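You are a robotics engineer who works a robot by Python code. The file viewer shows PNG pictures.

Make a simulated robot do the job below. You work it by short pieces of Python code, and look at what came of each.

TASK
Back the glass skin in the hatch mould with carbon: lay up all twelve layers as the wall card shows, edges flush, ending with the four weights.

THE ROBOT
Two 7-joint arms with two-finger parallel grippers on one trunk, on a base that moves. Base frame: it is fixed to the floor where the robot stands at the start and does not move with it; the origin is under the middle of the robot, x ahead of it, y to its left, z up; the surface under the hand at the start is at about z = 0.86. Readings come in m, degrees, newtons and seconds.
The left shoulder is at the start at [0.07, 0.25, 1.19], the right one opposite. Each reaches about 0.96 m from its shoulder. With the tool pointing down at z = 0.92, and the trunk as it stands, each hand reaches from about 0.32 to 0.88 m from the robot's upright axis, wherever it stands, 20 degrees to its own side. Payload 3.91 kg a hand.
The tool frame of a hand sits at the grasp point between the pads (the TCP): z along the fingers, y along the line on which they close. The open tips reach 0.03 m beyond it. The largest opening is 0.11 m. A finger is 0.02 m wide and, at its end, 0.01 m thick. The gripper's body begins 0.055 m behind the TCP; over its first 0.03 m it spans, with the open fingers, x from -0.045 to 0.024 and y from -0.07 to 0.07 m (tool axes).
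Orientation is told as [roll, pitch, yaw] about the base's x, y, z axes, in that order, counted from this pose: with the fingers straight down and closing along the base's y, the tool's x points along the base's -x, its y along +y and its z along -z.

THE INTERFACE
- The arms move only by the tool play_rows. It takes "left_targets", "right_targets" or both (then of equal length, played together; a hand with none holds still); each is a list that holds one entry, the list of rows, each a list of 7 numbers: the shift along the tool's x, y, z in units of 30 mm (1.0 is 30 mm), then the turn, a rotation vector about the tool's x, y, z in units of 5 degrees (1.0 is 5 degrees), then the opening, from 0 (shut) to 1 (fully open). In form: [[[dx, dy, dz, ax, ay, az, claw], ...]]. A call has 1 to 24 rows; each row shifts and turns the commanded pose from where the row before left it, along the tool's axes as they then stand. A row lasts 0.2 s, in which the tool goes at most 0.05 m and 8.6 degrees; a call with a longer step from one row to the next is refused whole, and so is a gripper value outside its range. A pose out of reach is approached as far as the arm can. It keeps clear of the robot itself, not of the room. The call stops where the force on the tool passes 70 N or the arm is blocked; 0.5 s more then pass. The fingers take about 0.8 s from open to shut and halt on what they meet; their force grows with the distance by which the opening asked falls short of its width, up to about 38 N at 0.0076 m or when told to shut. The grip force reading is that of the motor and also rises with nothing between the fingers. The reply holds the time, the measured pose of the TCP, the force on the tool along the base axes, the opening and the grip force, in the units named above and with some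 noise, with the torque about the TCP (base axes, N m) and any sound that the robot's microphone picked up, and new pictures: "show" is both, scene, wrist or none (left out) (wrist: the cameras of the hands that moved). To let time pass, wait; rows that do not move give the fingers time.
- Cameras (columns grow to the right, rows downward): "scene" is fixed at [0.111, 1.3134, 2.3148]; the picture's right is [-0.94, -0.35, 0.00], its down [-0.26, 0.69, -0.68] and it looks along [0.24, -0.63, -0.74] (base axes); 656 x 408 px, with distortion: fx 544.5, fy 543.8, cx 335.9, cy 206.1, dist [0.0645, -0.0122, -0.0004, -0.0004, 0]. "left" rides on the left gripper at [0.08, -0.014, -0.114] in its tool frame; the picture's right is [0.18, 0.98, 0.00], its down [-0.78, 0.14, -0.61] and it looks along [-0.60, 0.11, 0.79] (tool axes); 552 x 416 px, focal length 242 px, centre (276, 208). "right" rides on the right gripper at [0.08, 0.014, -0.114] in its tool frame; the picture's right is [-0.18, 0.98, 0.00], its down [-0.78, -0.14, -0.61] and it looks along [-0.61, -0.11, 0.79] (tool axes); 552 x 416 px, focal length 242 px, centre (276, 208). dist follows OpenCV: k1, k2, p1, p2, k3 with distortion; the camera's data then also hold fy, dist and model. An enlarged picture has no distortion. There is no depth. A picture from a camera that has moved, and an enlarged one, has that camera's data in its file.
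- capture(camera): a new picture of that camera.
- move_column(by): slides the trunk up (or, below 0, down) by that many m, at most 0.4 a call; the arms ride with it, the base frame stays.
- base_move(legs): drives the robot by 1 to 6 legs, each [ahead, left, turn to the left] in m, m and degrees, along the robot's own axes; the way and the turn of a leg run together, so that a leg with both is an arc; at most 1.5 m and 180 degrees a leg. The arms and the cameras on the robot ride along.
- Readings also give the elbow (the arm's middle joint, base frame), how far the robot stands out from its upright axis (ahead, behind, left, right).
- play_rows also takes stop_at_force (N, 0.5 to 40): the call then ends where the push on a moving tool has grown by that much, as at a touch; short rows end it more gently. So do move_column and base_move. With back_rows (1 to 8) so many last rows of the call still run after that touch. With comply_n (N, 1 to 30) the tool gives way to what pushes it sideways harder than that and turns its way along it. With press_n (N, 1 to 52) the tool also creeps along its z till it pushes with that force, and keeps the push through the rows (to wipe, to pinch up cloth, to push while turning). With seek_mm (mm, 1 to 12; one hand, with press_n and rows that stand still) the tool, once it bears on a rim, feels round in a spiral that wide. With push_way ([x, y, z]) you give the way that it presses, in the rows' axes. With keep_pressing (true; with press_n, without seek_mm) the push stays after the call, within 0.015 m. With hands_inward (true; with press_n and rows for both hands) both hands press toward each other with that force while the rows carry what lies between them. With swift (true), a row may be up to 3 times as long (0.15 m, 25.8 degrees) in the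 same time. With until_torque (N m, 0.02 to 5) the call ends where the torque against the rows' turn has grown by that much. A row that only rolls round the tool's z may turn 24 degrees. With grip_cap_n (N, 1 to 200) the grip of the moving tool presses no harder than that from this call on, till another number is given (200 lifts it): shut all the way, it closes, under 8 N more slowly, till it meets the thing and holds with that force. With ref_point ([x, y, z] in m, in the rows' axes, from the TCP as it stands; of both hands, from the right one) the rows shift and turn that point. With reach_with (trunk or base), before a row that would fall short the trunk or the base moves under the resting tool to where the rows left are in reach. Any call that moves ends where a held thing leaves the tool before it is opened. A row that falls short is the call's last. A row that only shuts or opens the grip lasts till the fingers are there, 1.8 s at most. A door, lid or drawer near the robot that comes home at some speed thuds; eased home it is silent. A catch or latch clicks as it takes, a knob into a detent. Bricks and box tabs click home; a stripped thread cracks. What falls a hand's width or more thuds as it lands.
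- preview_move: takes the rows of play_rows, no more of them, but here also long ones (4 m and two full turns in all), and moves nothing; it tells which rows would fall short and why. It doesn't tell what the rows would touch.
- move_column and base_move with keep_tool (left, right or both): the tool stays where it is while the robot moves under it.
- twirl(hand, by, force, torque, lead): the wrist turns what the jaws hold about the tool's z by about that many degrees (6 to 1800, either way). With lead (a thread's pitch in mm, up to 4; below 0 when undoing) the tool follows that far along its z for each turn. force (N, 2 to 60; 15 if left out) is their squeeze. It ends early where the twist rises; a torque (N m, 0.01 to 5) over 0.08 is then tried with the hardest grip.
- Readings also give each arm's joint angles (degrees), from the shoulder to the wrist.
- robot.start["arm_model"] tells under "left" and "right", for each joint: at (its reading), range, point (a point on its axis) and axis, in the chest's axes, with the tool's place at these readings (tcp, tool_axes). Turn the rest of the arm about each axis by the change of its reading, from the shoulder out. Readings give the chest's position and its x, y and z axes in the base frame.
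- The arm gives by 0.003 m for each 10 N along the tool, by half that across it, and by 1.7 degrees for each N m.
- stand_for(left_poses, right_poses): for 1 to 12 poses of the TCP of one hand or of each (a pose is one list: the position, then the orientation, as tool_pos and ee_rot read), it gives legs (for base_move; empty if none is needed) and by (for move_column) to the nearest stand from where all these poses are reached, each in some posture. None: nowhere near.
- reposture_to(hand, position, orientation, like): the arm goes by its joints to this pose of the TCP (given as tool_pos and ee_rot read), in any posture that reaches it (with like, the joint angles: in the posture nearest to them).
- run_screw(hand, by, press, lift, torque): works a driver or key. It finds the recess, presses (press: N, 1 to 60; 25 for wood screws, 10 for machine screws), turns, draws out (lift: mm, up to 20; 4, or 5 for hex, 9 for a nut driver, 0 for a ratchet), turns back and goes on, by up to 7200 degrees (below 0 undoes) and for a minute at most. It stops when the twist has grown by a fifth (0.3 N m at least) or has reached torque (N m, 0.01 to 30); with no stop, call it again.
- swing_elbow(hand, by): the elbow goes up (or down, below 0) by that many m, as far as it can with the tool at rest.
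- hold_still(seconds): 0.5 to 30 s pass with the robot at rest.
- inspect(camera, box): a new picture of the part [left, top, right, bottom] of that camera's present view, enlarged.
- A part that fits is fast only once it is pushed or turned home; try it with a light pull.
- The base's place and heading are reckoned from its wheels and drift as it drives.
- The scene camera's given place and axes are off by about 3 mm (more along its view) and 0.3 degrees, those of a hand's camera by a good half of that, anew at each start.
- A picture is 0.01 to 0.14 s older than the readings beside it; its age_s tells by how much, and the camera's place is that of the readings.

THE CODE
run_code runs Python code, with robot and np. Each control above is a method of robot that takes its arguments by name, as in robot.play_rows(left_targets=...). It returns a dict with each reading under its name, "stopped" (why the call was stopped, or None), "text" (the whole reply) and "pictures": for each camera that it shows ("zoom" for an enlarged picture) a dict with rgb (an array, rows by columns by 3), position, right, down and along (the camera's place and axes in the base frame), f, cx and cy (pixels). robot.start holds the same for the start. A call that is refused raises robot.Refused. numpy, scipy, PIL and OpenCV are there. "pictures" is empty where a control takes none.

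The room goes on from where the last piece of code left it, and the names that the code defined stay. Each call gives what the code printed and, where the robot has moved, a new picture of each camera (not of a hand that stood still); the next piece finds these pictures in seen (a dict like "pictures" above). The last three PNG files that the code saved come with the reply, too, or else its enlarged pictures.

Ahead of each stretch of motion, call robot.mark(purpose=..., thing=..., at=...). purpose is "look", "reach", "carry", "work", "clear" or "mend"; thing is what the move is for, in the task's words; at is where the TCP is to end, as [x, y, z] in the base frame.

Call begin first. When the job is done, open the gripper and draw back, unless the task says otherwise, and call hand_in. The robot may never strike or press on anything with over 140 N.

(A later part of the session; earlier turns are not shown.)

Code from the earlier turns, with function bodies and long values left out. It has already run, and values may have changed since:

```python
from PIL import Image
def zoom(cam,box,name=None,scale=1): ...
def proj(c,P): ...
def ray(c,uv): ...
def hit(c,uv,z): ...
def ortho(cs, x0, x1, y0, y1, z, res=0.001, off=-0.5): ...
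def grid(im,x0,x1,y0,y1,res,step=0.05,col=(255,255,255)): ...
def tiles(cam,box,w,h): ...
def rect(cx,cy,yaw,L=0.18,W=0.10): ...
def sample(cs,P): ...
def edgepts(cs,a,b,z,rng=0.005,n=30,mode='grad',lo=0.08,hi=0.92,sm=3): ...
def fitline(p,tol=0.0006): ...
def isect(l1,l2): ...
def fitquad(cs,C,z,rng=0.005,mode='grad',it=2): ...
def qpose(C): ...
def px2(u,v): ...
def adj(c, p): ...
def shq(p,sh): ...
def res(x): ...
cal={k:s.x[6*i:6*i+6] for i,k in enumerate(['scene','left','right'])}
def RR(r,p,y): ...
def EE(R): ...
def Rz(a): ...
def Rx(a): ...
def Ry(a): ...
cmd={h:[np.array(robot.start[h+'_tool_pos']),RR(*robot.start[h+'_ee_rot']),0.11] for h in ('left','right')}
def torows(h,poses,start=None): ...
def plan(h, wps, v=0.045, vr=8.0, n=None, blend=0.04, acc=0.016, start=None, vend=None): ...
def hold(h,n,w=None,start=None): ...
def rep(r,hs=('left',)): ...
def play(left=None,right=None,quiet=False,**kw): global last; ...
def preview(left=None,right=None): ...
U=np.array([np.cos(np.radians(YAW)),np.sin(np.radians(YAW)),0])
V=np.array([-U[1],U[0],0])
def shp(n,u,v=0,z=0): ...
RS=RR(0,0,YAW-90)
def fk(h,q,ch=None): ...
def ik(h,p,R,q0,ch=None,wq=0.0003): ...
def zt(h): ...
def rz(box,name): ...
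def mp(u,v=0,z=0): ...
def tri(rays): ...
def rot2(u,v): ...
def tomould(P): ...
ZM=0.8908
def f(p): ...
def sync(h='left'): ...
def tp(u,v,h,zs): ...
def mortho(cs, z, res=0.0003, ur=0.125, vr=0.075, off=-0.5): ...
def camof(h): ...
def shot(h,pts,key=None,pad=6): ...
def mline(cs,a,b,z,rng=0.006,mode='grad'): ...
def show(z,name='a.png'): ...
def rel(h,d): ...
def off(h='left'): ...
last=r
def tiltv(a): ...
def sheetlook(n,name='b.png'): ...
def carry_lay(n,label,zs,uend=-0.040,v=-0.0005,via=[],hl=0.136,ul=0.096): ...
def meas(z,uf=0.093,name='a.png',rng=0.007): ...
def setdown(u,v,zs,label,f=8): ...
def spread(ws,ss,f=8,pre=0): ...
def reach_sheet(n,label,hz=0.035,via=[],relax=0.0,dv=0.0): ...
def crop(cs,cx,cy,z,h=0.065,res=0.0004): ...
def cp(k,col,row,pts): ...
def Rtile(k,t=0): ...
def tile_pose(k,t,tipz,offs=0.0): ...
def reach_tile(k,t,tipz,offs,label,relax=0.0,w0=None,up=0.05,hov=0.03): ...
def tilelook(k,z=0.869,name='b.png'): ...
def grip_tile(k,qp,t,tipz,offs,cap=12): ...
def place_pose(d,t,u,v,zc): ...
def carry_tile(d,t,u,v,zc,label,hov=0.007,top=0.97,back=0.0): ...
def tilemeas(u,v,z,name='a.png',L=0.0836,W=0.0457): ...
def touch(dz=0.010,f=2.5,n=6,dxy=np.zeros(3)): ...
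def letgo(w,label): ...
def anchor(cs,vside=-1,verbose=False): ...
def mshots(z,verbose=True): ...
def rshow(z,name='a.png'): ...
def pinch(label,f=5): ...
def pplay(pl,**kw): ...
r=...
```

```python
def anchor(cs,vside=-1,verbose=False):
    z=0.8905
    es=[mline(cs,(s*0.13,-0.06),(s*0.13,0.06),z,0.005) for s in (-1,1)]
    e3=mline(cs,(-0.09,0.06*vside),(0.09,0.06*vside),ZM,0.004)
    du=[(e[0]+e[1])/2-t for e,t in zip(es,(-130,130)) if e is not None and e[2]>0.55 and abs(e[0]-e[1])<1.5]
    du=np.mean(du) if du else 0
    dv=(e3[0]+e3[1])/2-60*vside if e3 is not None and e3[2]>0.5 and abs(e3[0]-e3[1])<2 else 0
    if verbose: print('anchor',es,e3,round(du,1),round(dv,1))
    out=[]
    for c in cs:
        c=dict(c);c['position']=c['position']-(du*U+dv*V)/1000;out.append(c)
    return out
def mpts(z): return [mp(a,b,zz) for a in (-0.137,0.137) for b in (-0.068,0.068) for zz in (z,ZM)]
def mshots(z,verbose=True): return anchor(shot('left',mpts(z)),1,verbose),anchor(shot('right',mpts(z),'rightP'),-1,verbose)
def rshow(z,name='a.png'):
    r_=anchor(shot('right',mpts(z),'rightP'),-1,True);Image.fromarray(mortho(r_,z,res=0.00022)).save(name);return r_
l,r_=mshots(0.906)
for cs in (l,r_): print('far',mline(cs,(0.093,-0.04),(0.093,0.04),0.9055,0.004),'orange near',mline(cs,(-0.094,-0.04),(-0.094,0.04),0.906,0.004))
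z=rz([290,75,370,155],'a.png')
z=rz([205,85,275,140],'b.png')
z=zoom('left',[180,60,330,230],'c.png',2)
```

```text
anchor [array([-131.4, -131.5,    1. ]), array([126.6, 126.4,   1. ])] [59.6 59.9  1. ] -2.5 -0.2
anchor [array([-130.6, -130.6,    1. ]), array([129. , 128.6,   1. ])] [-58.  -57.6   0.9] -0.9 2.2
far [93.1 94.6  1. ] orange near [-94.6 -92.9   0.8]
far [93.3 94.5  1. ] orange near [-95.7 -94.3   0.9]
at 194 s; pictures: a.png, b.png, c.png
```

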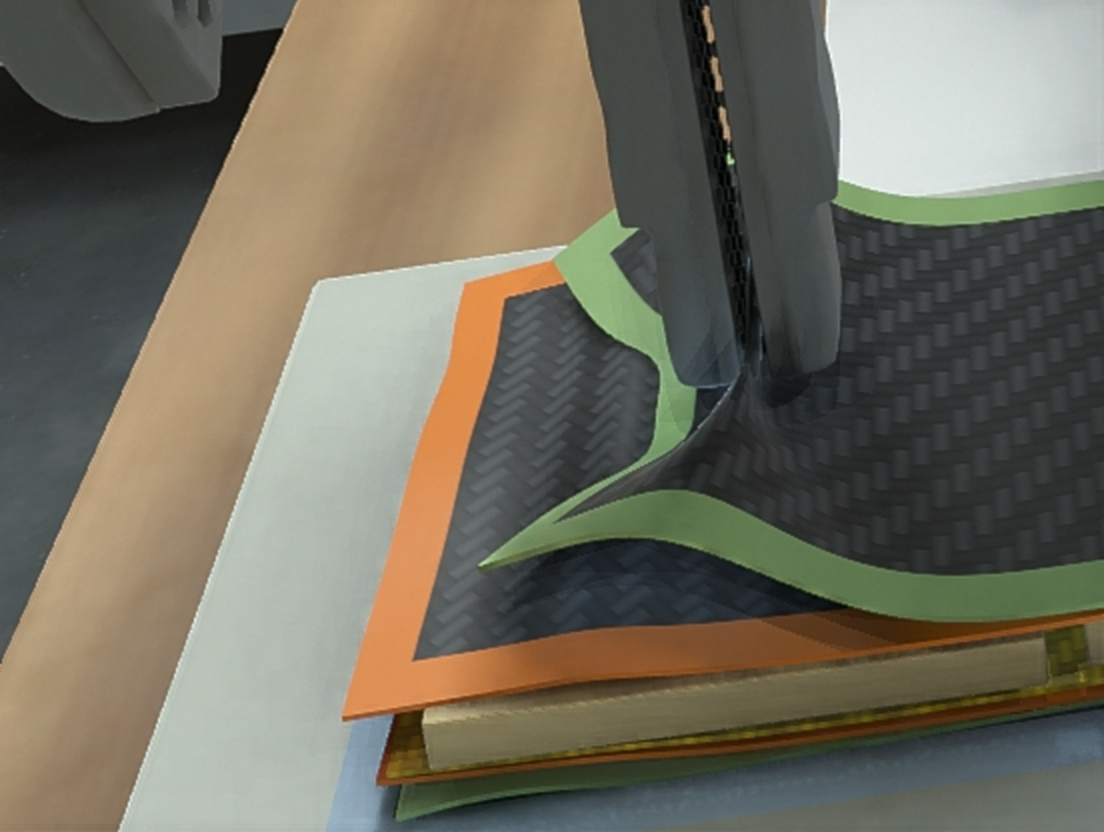

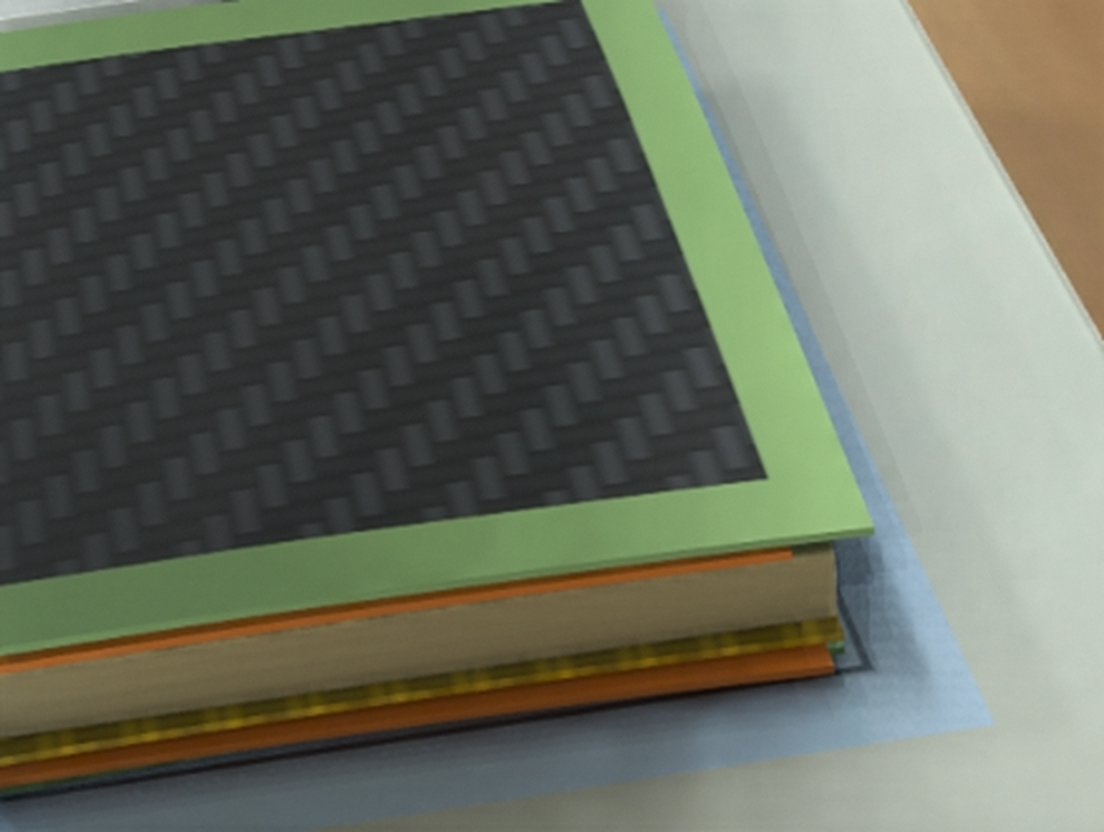

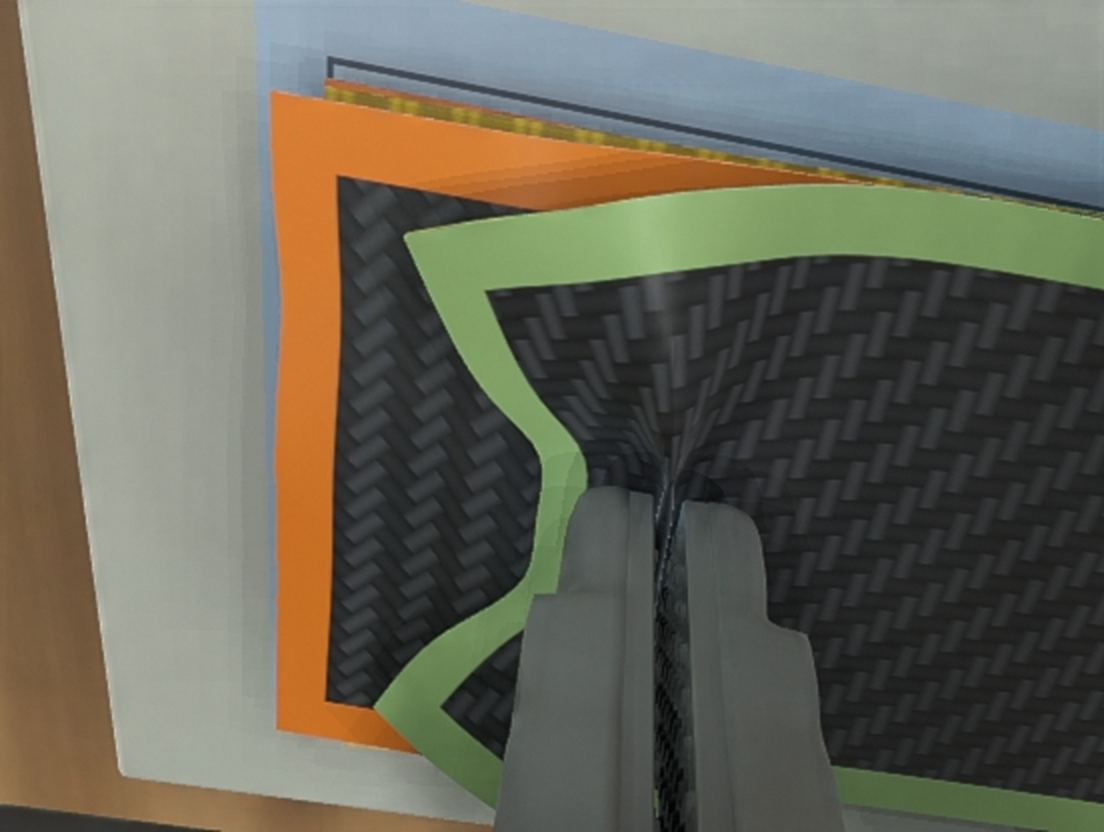

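```python
o=off()
zs=0.9058
pl=plan('left',[(tp(-0.0425,0.0025,0.021,zs)+o,RS,0),(tp(-0.0492,0.001,0.020,zs)+o,RS,0),(tp(-0.0492,0.001,0.003,zs)+o,RS,0)],v=0.007,acc=0.005,blend=0.003)
r=play(left=pl)
meas(0.9055,0.089,'a.png',0.004)
z=rz([290,75,370,155],'c.png')
z=rz([205,85,275,140],'b.png')
```

```text
left t 195.9 pos [ 0.3784 -0.0407  0.9399] err [-0.2  1.  -0.4] rot [-0.3, 0.0, -93.7] F [0.0, 0.0, 0.5] T [0.01, -0.07, 0.02] w 0.0026 g 38.2 stop None
   ["left joints allow a turn about the tool's z of: [180.0, -160.0]"]
anchor [array([-129.3, -129.6,    1. ]), array([127.4, 127.4,   1. ])] [59.6 60.1  0.9] -1.0 -0.1
anchor [array([-130.6, -130.5,    1. ]), array([129.1, 128.6,   1. ])] [-58.  -57.5   0.8] -0.9 2.2
TCP [-0.048  -0.0018  0.9399]
far [88.2 88.3  1. ] left [51.2 50.4  0.9] right [-49.2 -48.6   1. ]
far [88.6 89.2  1. ] left [51.8 51.   0.9] right [-50.2 -49.1   1. ]
at 196 s; pictures: scene, left, a.png, c.png, b.png
```

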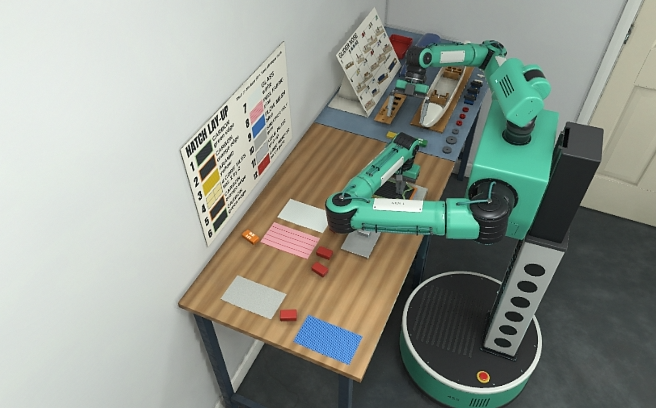

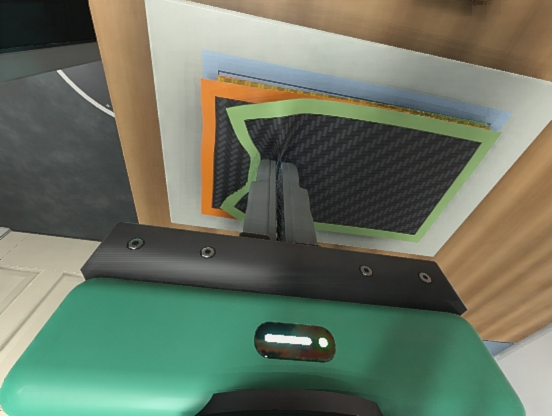

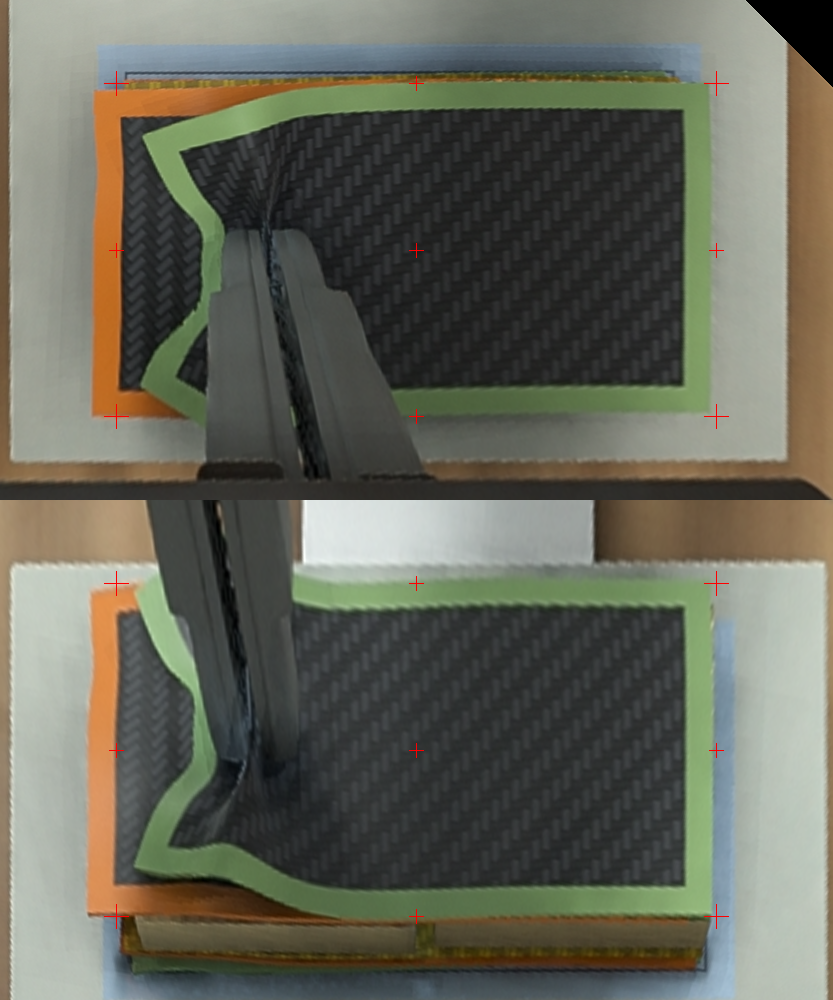

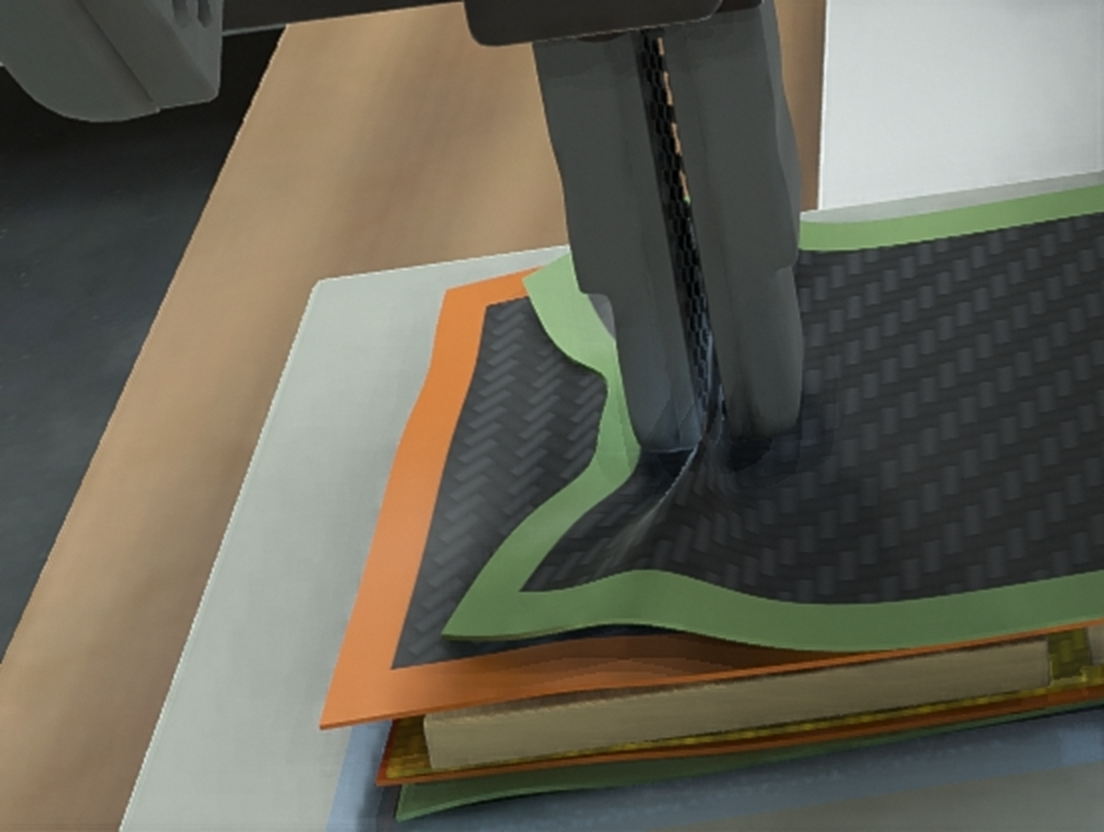

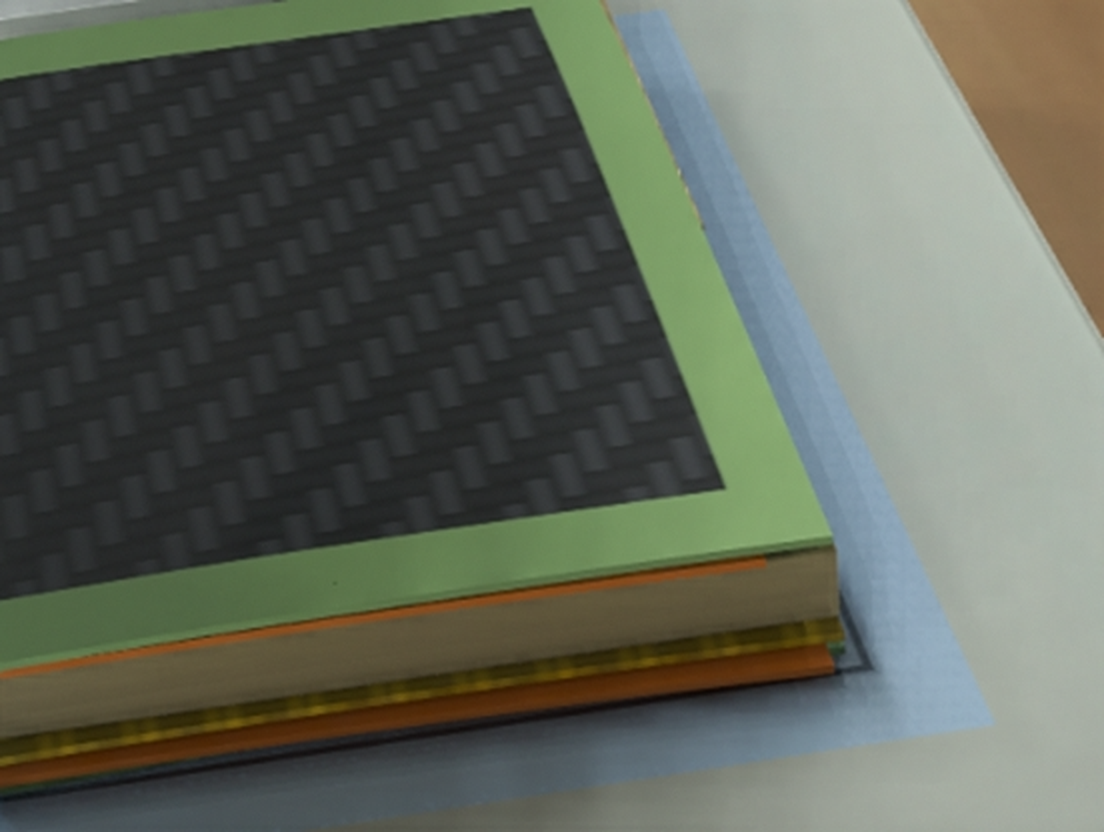

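```python
robot.mark(purpose='mend',thing='carbon, orange edge (layer 5): slide back to the line',at=tp(-0.040,-0.001,0.001,zs).tolist())
p,R,w=cmd['left'];p=p.copy()
pl=[(p,R,0)]*3+[(p+U*s,R,0) for s in (0.002,0.0045,0.007,0.009)]
r=pplay(pl,press_n=2)
l,r_=show(0.9055)
print('TCP',tomould(np.array(last['left_tool_pos'])))
for cs in (l,r_): print('far',mline(cs,(0.096,-0.04),(0.096,0.04),0.9055,0.004),'orange near',mline(cs,(-0.093,-0.04),(-0.093,0.04),0.905,0.006))
z=rz([290,75,370,155],'c.png')
z=rz([205,85,275,140],'b.png')
```

```text
left t 197.7 pos [ 0.3871 -0.0408  0.9359] err [-0.5  1.5 -4.4] rot [-0.4, -0.1, -93.7] F [0.2, -0.1, 1.0] T [0.0, 0.01, -0.02] w 0.0026 g 37.6 stop None
   ["left joints allow a turn about the tool's z of: [180.0, -170.0]"]
anchor [array([-129.5, -129.4,    1. ]), array([128.3, 128.6,   1. ])] [60. 60.  1.] -0.5 0.0
anchor [array([-130.5, -130.5,    1. ]), array([129.1, 128.7,   1. ])] [-57.9 -57.6   0.9] -0.8 2.2
TCP [-0.0393 -0.0013  0.9359]
far [98.3 99.3  1. ] orange near [-89.1 -87.6   1. ]
far [98.4 99.1  1. ] orange near [-89.7 -89.6   0.7]
at 198 s; pictures: scene, left, a.png, c.png, b.png
```

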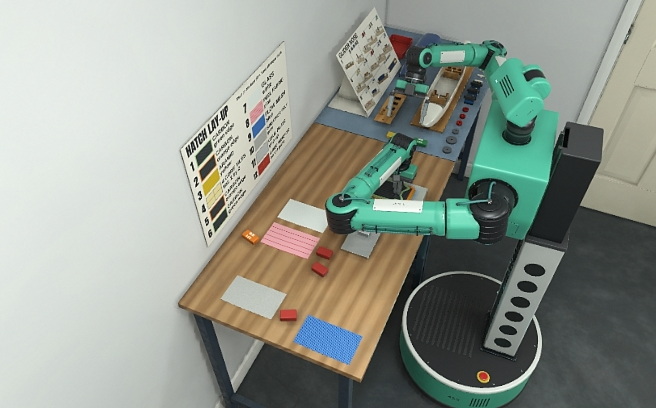

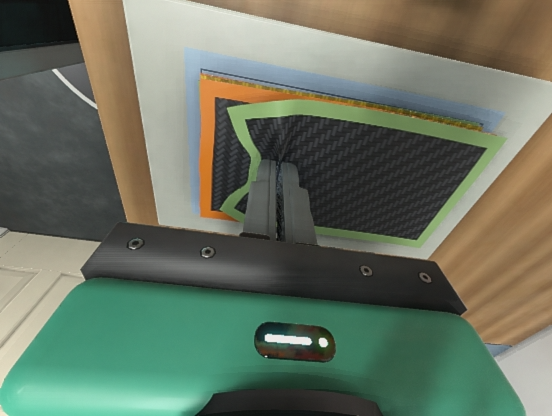

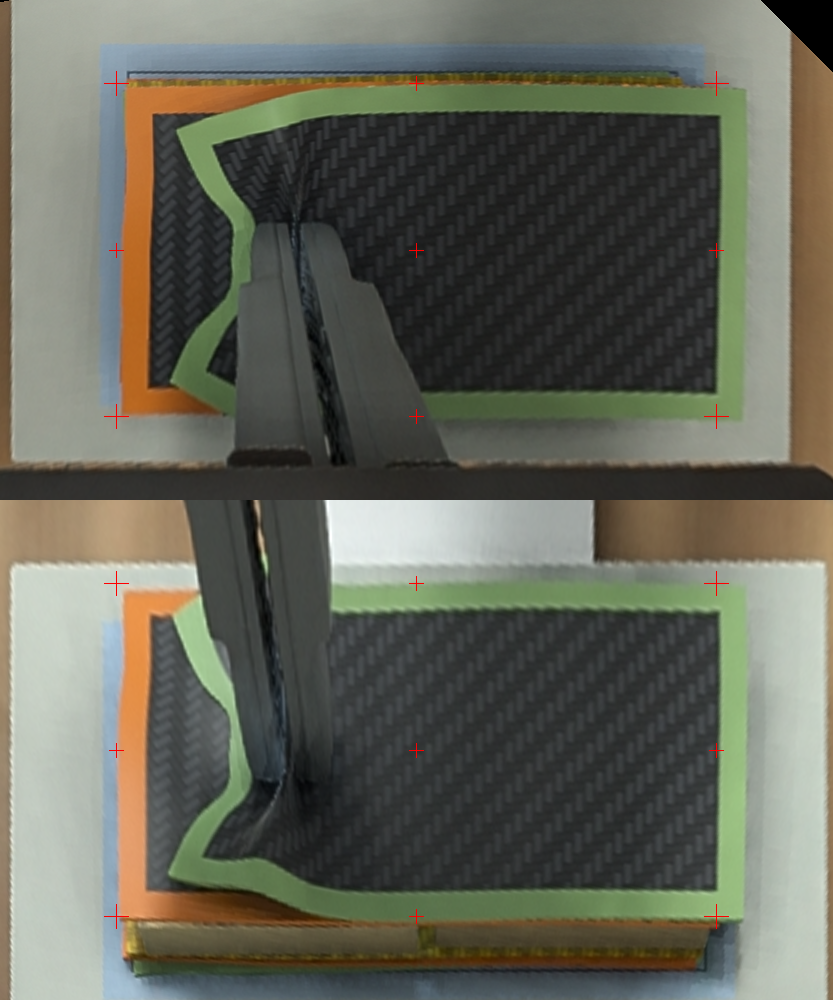

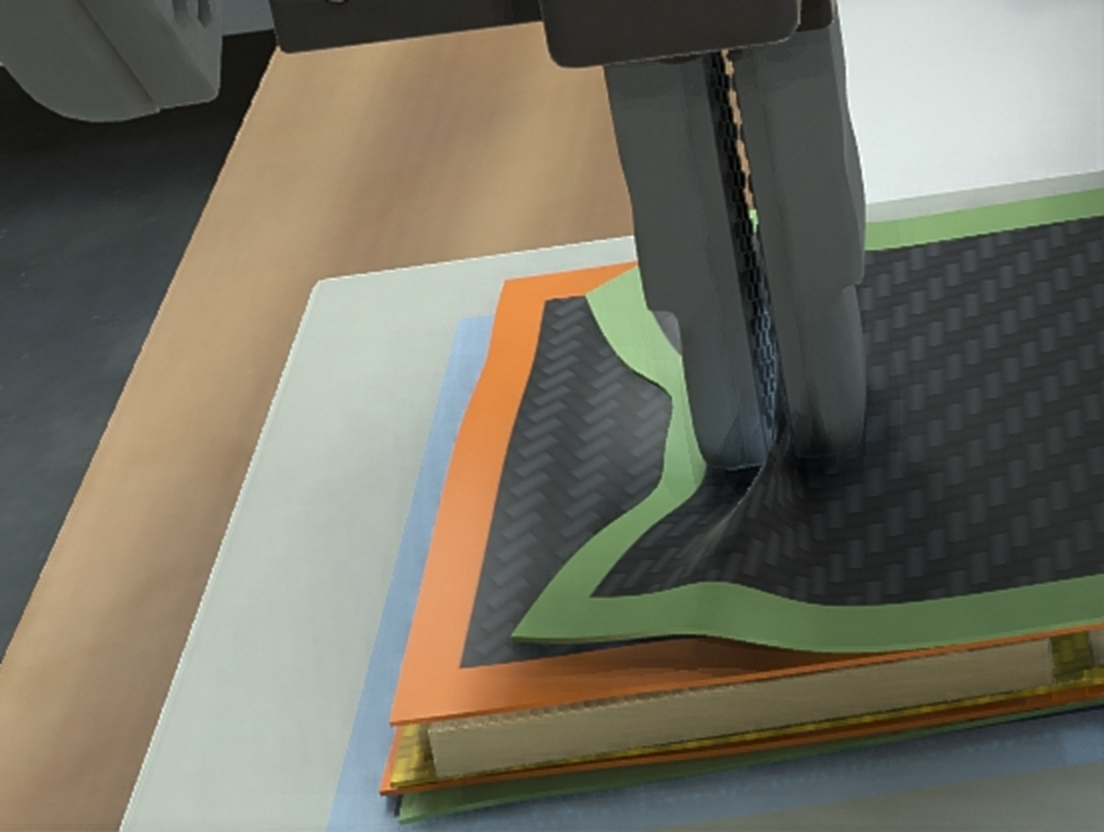

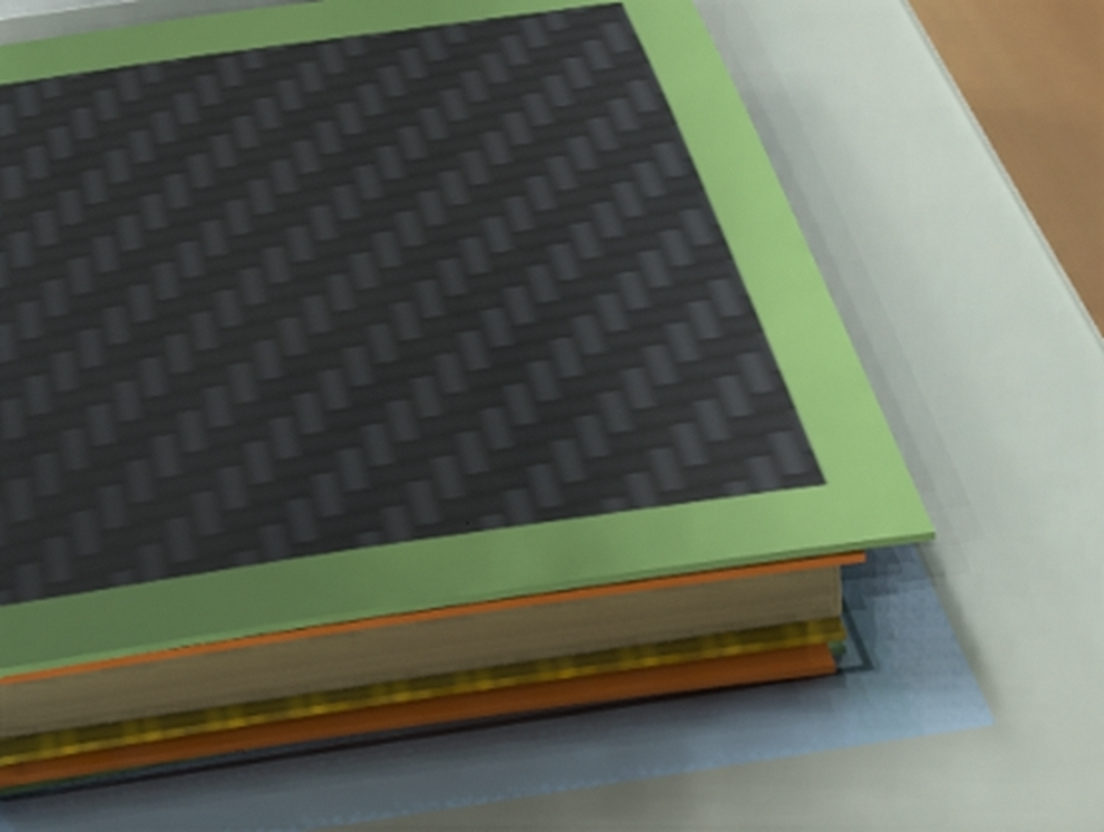

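```python
from scipy.optimize import minimize
def elastica(h,H,lb=27.,L=138.,n=35,th0=70,k0=0.35):
    # angles below level from the pinch; H: pull on the far edge per unit weight (mm)
    ds=L/n
    def E(t):
        z=h-np.cumsum(np.sin(t))*ds;zm=z+np.sin(t)*ds/2
        e=lb**3/2/ds*(np.sum(np.diff(t)**2)+k0*(t[0]-np.radians(th0))**2)+zm.sum()*ds+40*np.sum(np.minimum(z,0)**2)*ds/4-H*np.sum(np.cos(t))*ds
        return e
    s=(np.arange(n)+.5)*ds;t0=np.clip((h+15-s)/30,0,1)*min(1.3,h/40+0.1)
    t=minimize(E,t0,method='BFGS').x
    z=h-np.cumsum(np.sin(t))*ds
    return np.sum(np.cos(t))*ds,np.sum(z<0.2)*ds
for k0 in (0.05,0.15):
  print('k0',k0)
  for h in (0,4,12,20,27,45,60,70,85,100,112,122,130):
    D,c=elastica(h,0,k0=k0);N=max(c+8,5)
    print(h,round(D,1),'contact',round(c),'taut',round(elastica(h,0.6*N,k0=k0)[0],1),'slack',round(elastica(h,-0.3*N,k0=k0)[0],1))
```

```text
k0 0.05
0 138.0 contact 138 taut 138.0 slack 138.0
4 137.6 contact 122 taut 137.6 slack 137.5
12 135.5 contact 106 taut 136.0 slack 135.2
20 132.1 contact 95 taut 133.5 slack 131.1
27 128.2 contact 87 taut 130.7 slack 126.2
45 114.8 contact 71 taut 121.4 slack 107.1
60 101.1 contact 59 taut 111.6 slack 87.0
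70 91.3 contact 47 taut 103.4 slack 77.0
85 76.3 contact 32 taut 89.1 slack 64.3
100 61.3 contact 20 taut 74.1 slack 51.9
112 51.1 contact 4 taut 58.3 slack 46.6
122 41.7 contact 4 taut 48.4 slack 37.2
130 30.3 contact 4 taut 36.5 slack 25.6
k0 0.15
0 138.0 contact 138 taut 138.0 slack 138.0
4 137.4 contact 126 taut 137.5 slack 137.4
12 135.0 contact 110 taut 135.6 slack 134.7
20 131.6 contact 99 taut 133.0 slack 130.6
27 127.7 contact 91 taut 130.2 slack 125.8
45 114.8 contact 71 taut 121.0 slack 108.9
60 101.7 contact 59 taut 111.3 slack 91.0
70 92.2 contact 47 taut 103.3 slack 80.6
85 77.4 contact 32 taut 89.3 slack 66.8
100 62.4 contact 20 taut 74.5 slack 53.6
112 52.2 contact 4 taut 59.1 slack 47.8
122 42.8 contact 4 taut 49.1 slack 38.4
130 31.3 contact 4 taut 37.1 slack 26.8
at 198 s; pictures: none, as the robot has not moved
```

```python
robot.mark(purpose='mend',thing='carbon, green edge (layer 6): re-lay on the line',at=tp(-0.049,0,0.001,zs).tolist())
zs=0.9055
o=off();o[2]=0
wp=[(-0.0385,-0.001,0.008),(-0.033,-0.001,0.02),(-0.016,0,0.045),(0.001,0,0.070),(0.001,0,0.086)]
pl=plan('left',[(tp(*x,zs)+o,RS,0) for x in wp],v=0.016,acc=0.007,blend=0.012)
r=play(left=pl)
l,r_=show(0.9055)
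print('TCP',tomould(np.array(last['left_tool_pos'])))
for cs in (l,r_): print('far',mline(cs,(0.093,-0.04),(0.093,0.04),0.9055,0.005),'orange near',mline(cs,(-0.091,-0.04),(-0.091,0.04),0.906,0.005))
z=rz([200,60,380,195],'c.png')
z=rz([205,85,275,140],'b.png')
```

```text
left t 199.9 pos [ 0.4289 -0.0418  1.0206] err [ 1.   1.5 -0.9] rot [-0.4, 0.0, -93.7] F [-0.6, -0.1, -0.1] T [0.01, -0.05, 0.0] w 0.0026 g 38.0 stop None
   ["left joints allow a turn about the tool's z of: [170.0, -170.0]"]
anchor [array([-130.7, -130.8,    1. ]), array([128.9, 128.8,   1. ])] [59.9 60.2  1. ] -0.9 0.0
anchor [array([-130.4, -130.4,    1. ]), array([129.4, 129.4,   1. ])] [-57.7 -57.    0.9] -0.5 2.6
TCP [0.0025 0.0001 1.0206]
far [91.7 94.9  1. ] orange near [-89.  -86.8   1. ]
far [91.4 94.8  1. ] orange near [-88.6 -86.5   1. ]
at 200 s; pictures: scene, left, a.png, c.png, b.png
```

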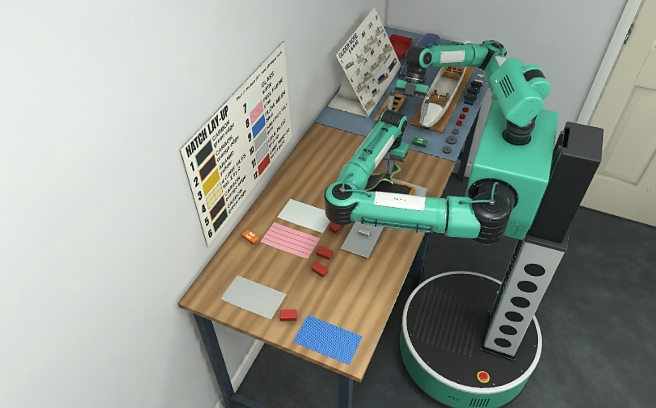

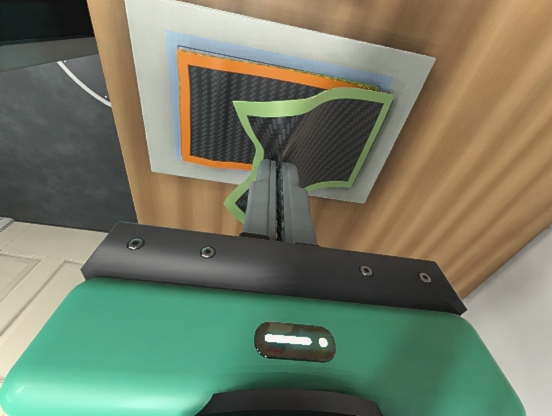

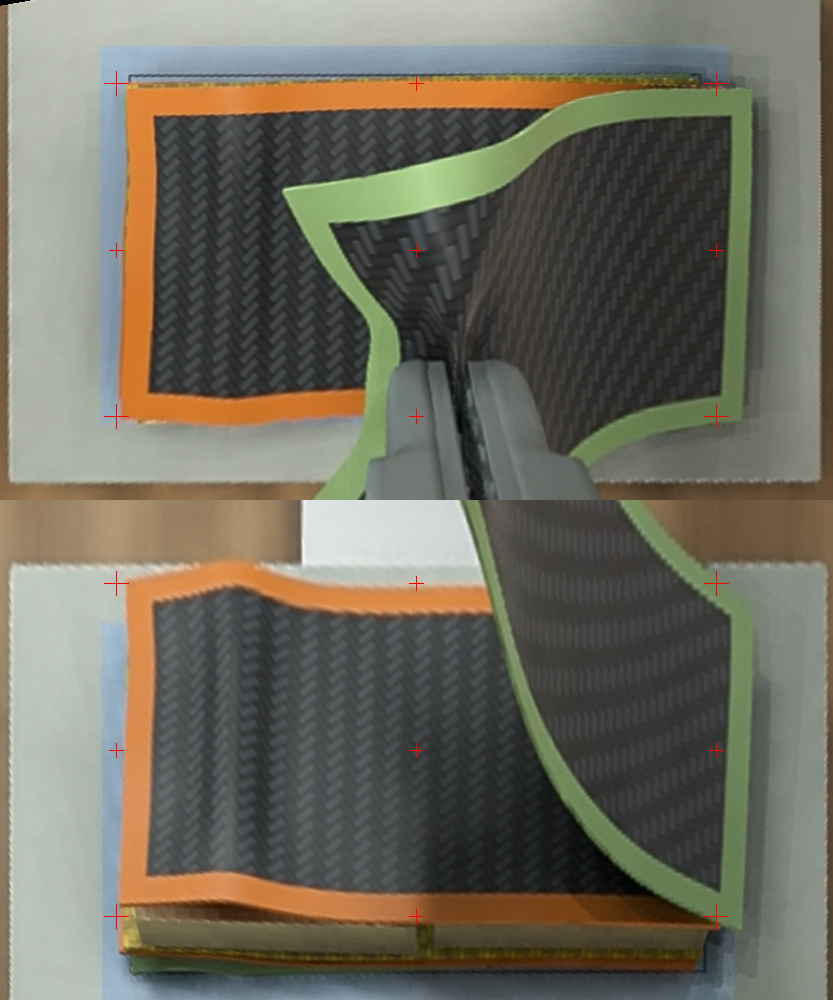

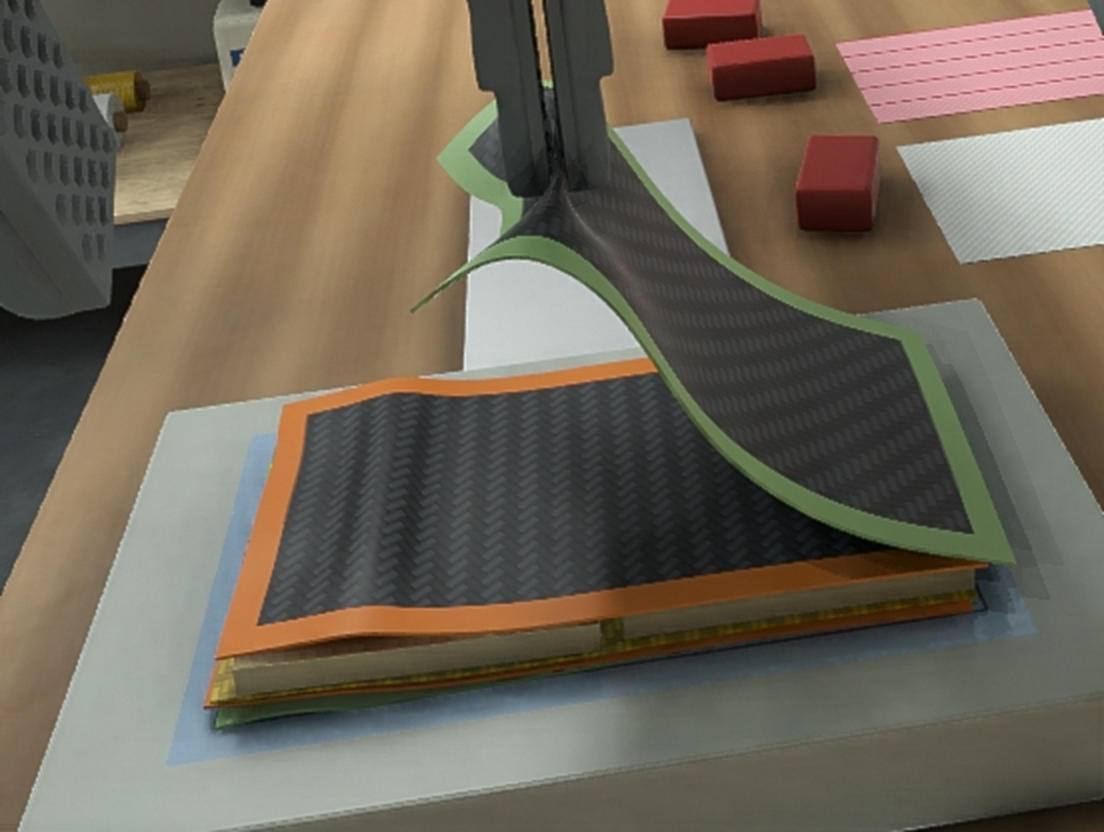

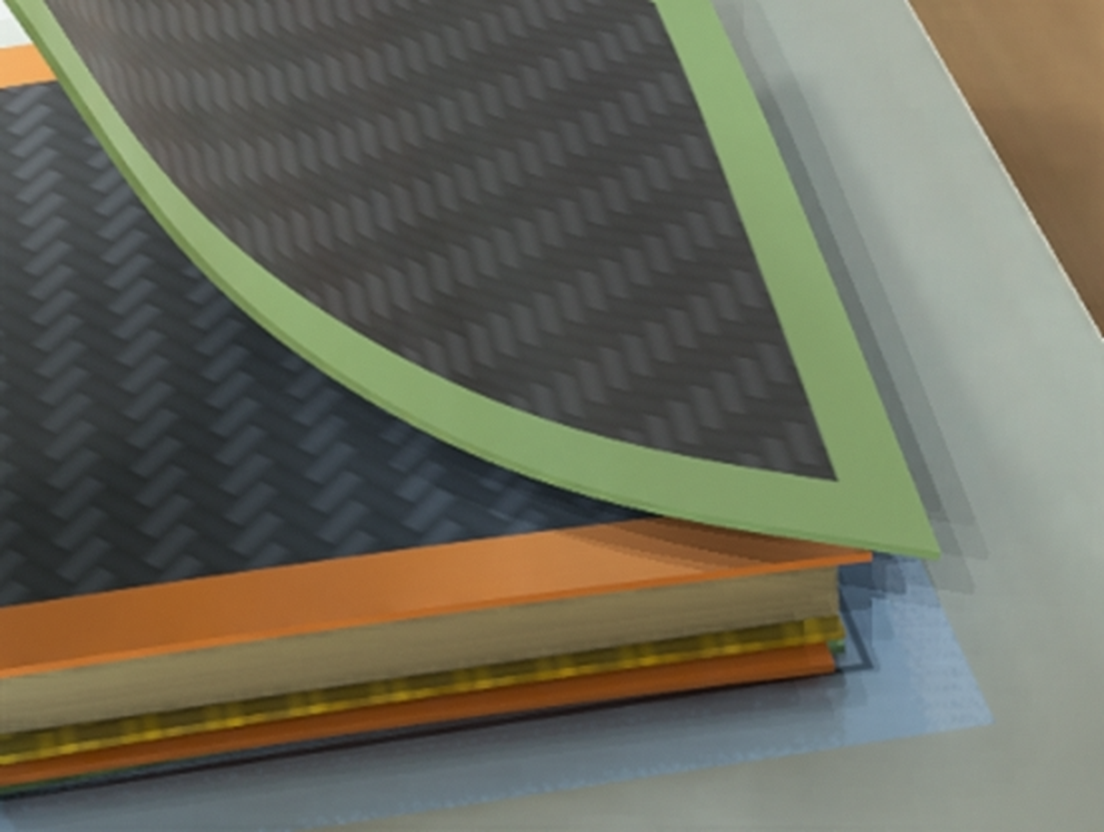

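```python
o=off()
wp=[(0.030,0,0.106),(0.058,0,0.126),(0.082,0,0.140),(0.0865,0,0.146)]
pl=plan('left',[(tp(*x,zs)+o,RS,0) for x in wp],v=0.018,acc=0.007,blend=0.01,vend=0.005)
r=play(left=pl)
print('TCP',tomould(np.array(last['left_tool_pos'])))
l,r_=mshots(0.91)
zr=adj(zoom('right',[205,75,285,150]),cal['rightP']);zr['position']=r_[0]['position']
Image.fromarray(zr['rgb']).rotate(180).resize((1104,832),Image.LANCZOS).save('b.png')
uv,_=proj(l[0],np.array([mp(0.088,0,0.912)]));c0=camof('left');uv,_=proj(c0,np.array([mp(0.088,0,0.912)]));print(uv)
u0,v0=uv[0].astype(int)
zl=adj(zoom('left',[u0-60,v0-55,u0+60,v0+45],'c.png',2),cal['left']);zl['position']=l[0]['position']
```

```text
left t 202.2 pos [ 0.5108 -0.0459  1.0828] err [-0.9  2.6  0.4] rot [-0.3, -0.1, -93.8] F [0.3, 0.6, 0.4] T [-0.01, 0.02, -0.01] w 0.0021 g 38.4 stop None
   ["left joints allow a turn about the tool's z of: [160.0, -180.0]"]
TCP [0.0845 0.0009 1.0828]
anchor [array([-130. , -130.3,    1. ]), array([129. , 128.8,   1. ])] [60.6 60.8  1. ] -0.6 0.7
anchor [array([-130.5, -130.5,    1. ]), array([129.4, 129.2,   0.9])] [-57.7 -57.4   1. ] -0.6 2.5
[[278.5765 111.2956]]
at 204 s; pictures: scene, left, b.png, c.png
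```

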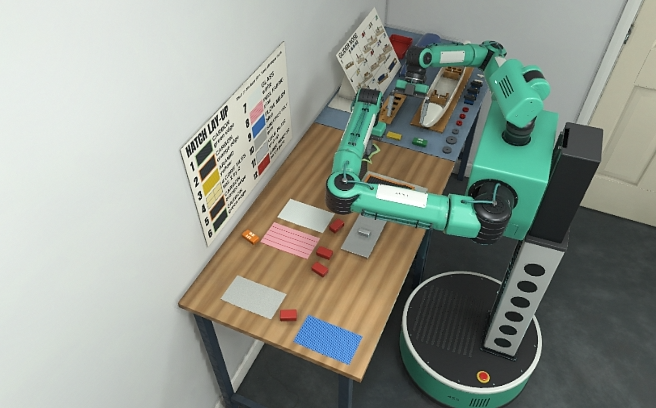

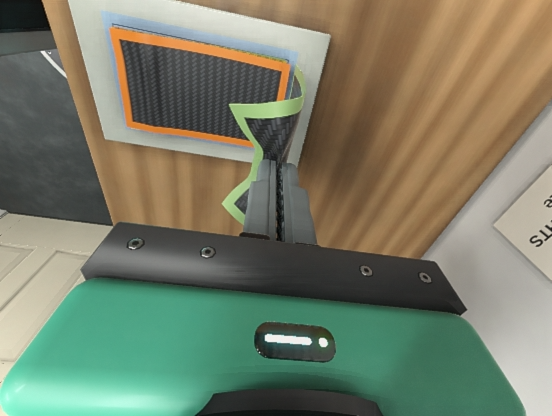

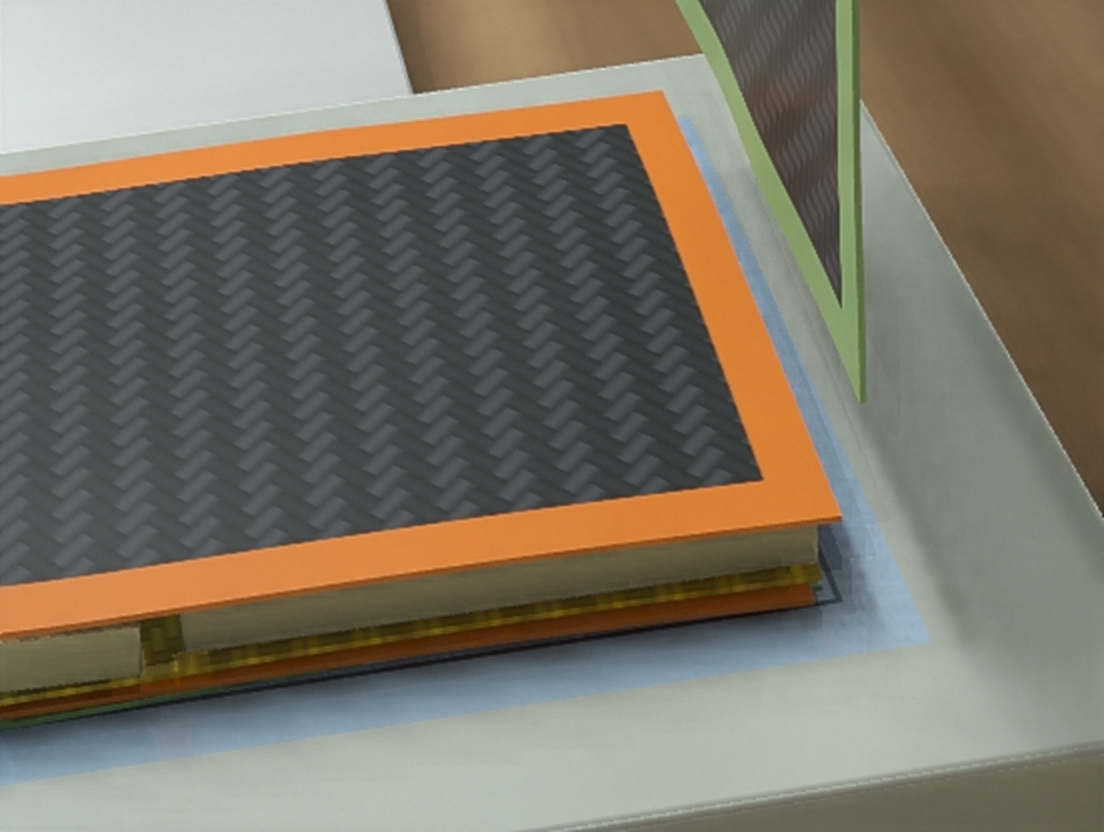

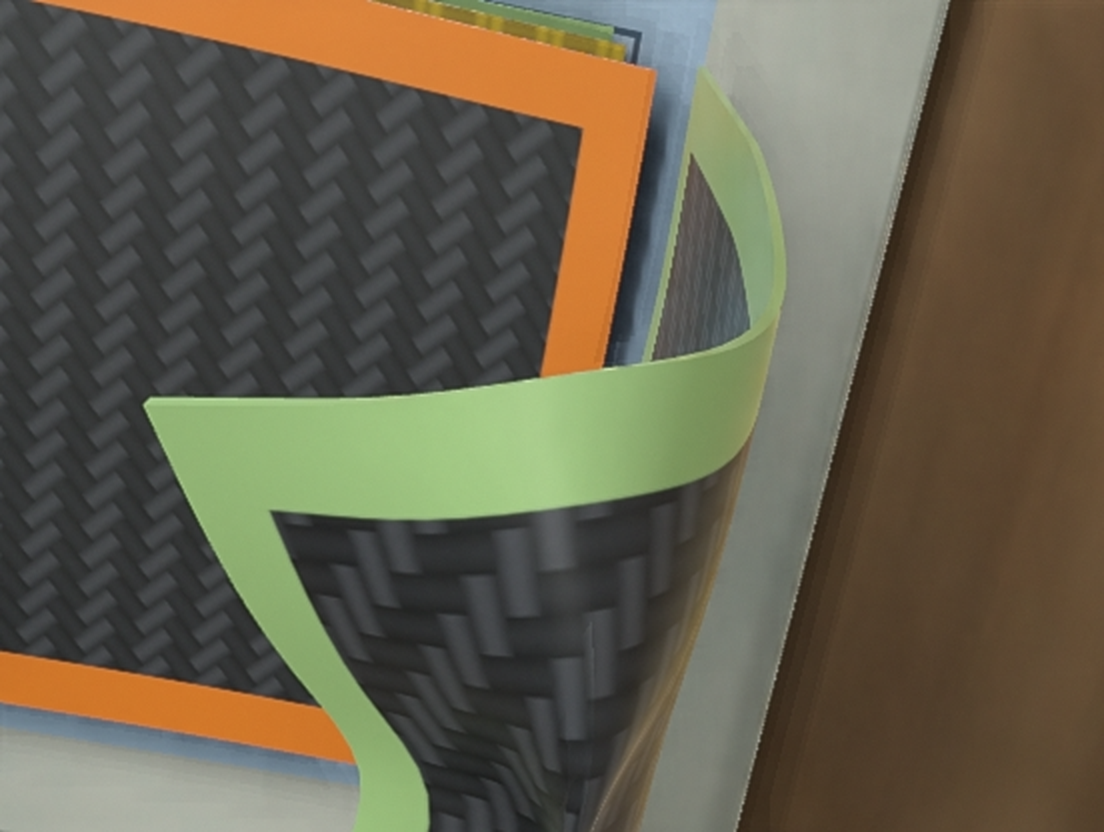

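```python
for z in (0.912,0.915,0.918,0.921):
    a=tomould(hit(zl,(705/2,66/2),z));b=tomould(hit(zr,rot2(862,401),z));print(z,a,b,np.linalg.norm(a-b))
print('orange corners',tomould(hit(zl,(657/2,69/2),0.9045)),tomould(hit(zr,rot2(663,91),0.9045)),tomould(hit(zr,rot2(841,518),0.9045)))
```

```text
0.912 [0.0979 0.051  0.912 ] [ 0.0982 -0.0396  0.912 ] 0.0906550126242538
0.915 [0.0976 0.0514 0.915 ] [ 0.0971 -0.0432  0.915 ] 0.0945343767356983
0.918 [0.0973 0.0517 0.918 ] [ 0.096  -0.0467  0.918 ] 0.09842028019985463
0.921 [0.0971 0.052  0.921 ] [ 0.095  -0.0503  0.921 ] 0.10231197790745947
orange corners [0.0927 0.0489 0.9045] [0.0931 0.0485 0.9045] [ 0.0913 -0.0516  0.9045]
at 204 s; pictures: none, as the robot has not moved
```

```python
o=off();zs=0.905
wp=[(0.0785,-0.0012,0.140),(0.0775,-0.0012,0.1315),(0.065,-0.0012,0.130),(0.053,-0.001,0.124),(0.038,-0.001,0.112)]
pl=plan('left',[(tp(*x,zs)+o,RS,0) for x in wp],v=0.008,acc=0.005,blend=0.003)
print(len(pl));r=play(left=pl)
print('TCP',tomould(np.array(last['left_tool_pos'])))
l,r_=show(0.9055)
z=rz([200,60,380,195],'c.png')
z=rz([205,75,285,150],'b.png')
```

```text
10
left t 206.2 pos [ 0.4647 -0.0464  1.0467] err [-0.5  1.2  0.1] rot [-0.3, -0.1, -93.8] F [0.1, 0.0, 0.3] T [0.0, -0.02, 0.01] w 0.0024 g 38.1 stop None
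   ["left joints allow a turn about the tool's z of: [170.0, -170.0]"]
TCP [ 0.0385 -0.0023  1.0467]
anchor [array([-129.6, -129.9,    1. ]), array([128.8, 128.8,   1. ])] [59.6 59.8  1. ] -0.5 -0.3
anchor [array([-130.5, -130.6,    1. ]), array([129.3, 129.4,   1. ])] [-57.6 -57.6   1. ] -0.6 2.4
at 206 s; pictures: scene, left, a.png, c.png, b.png
```

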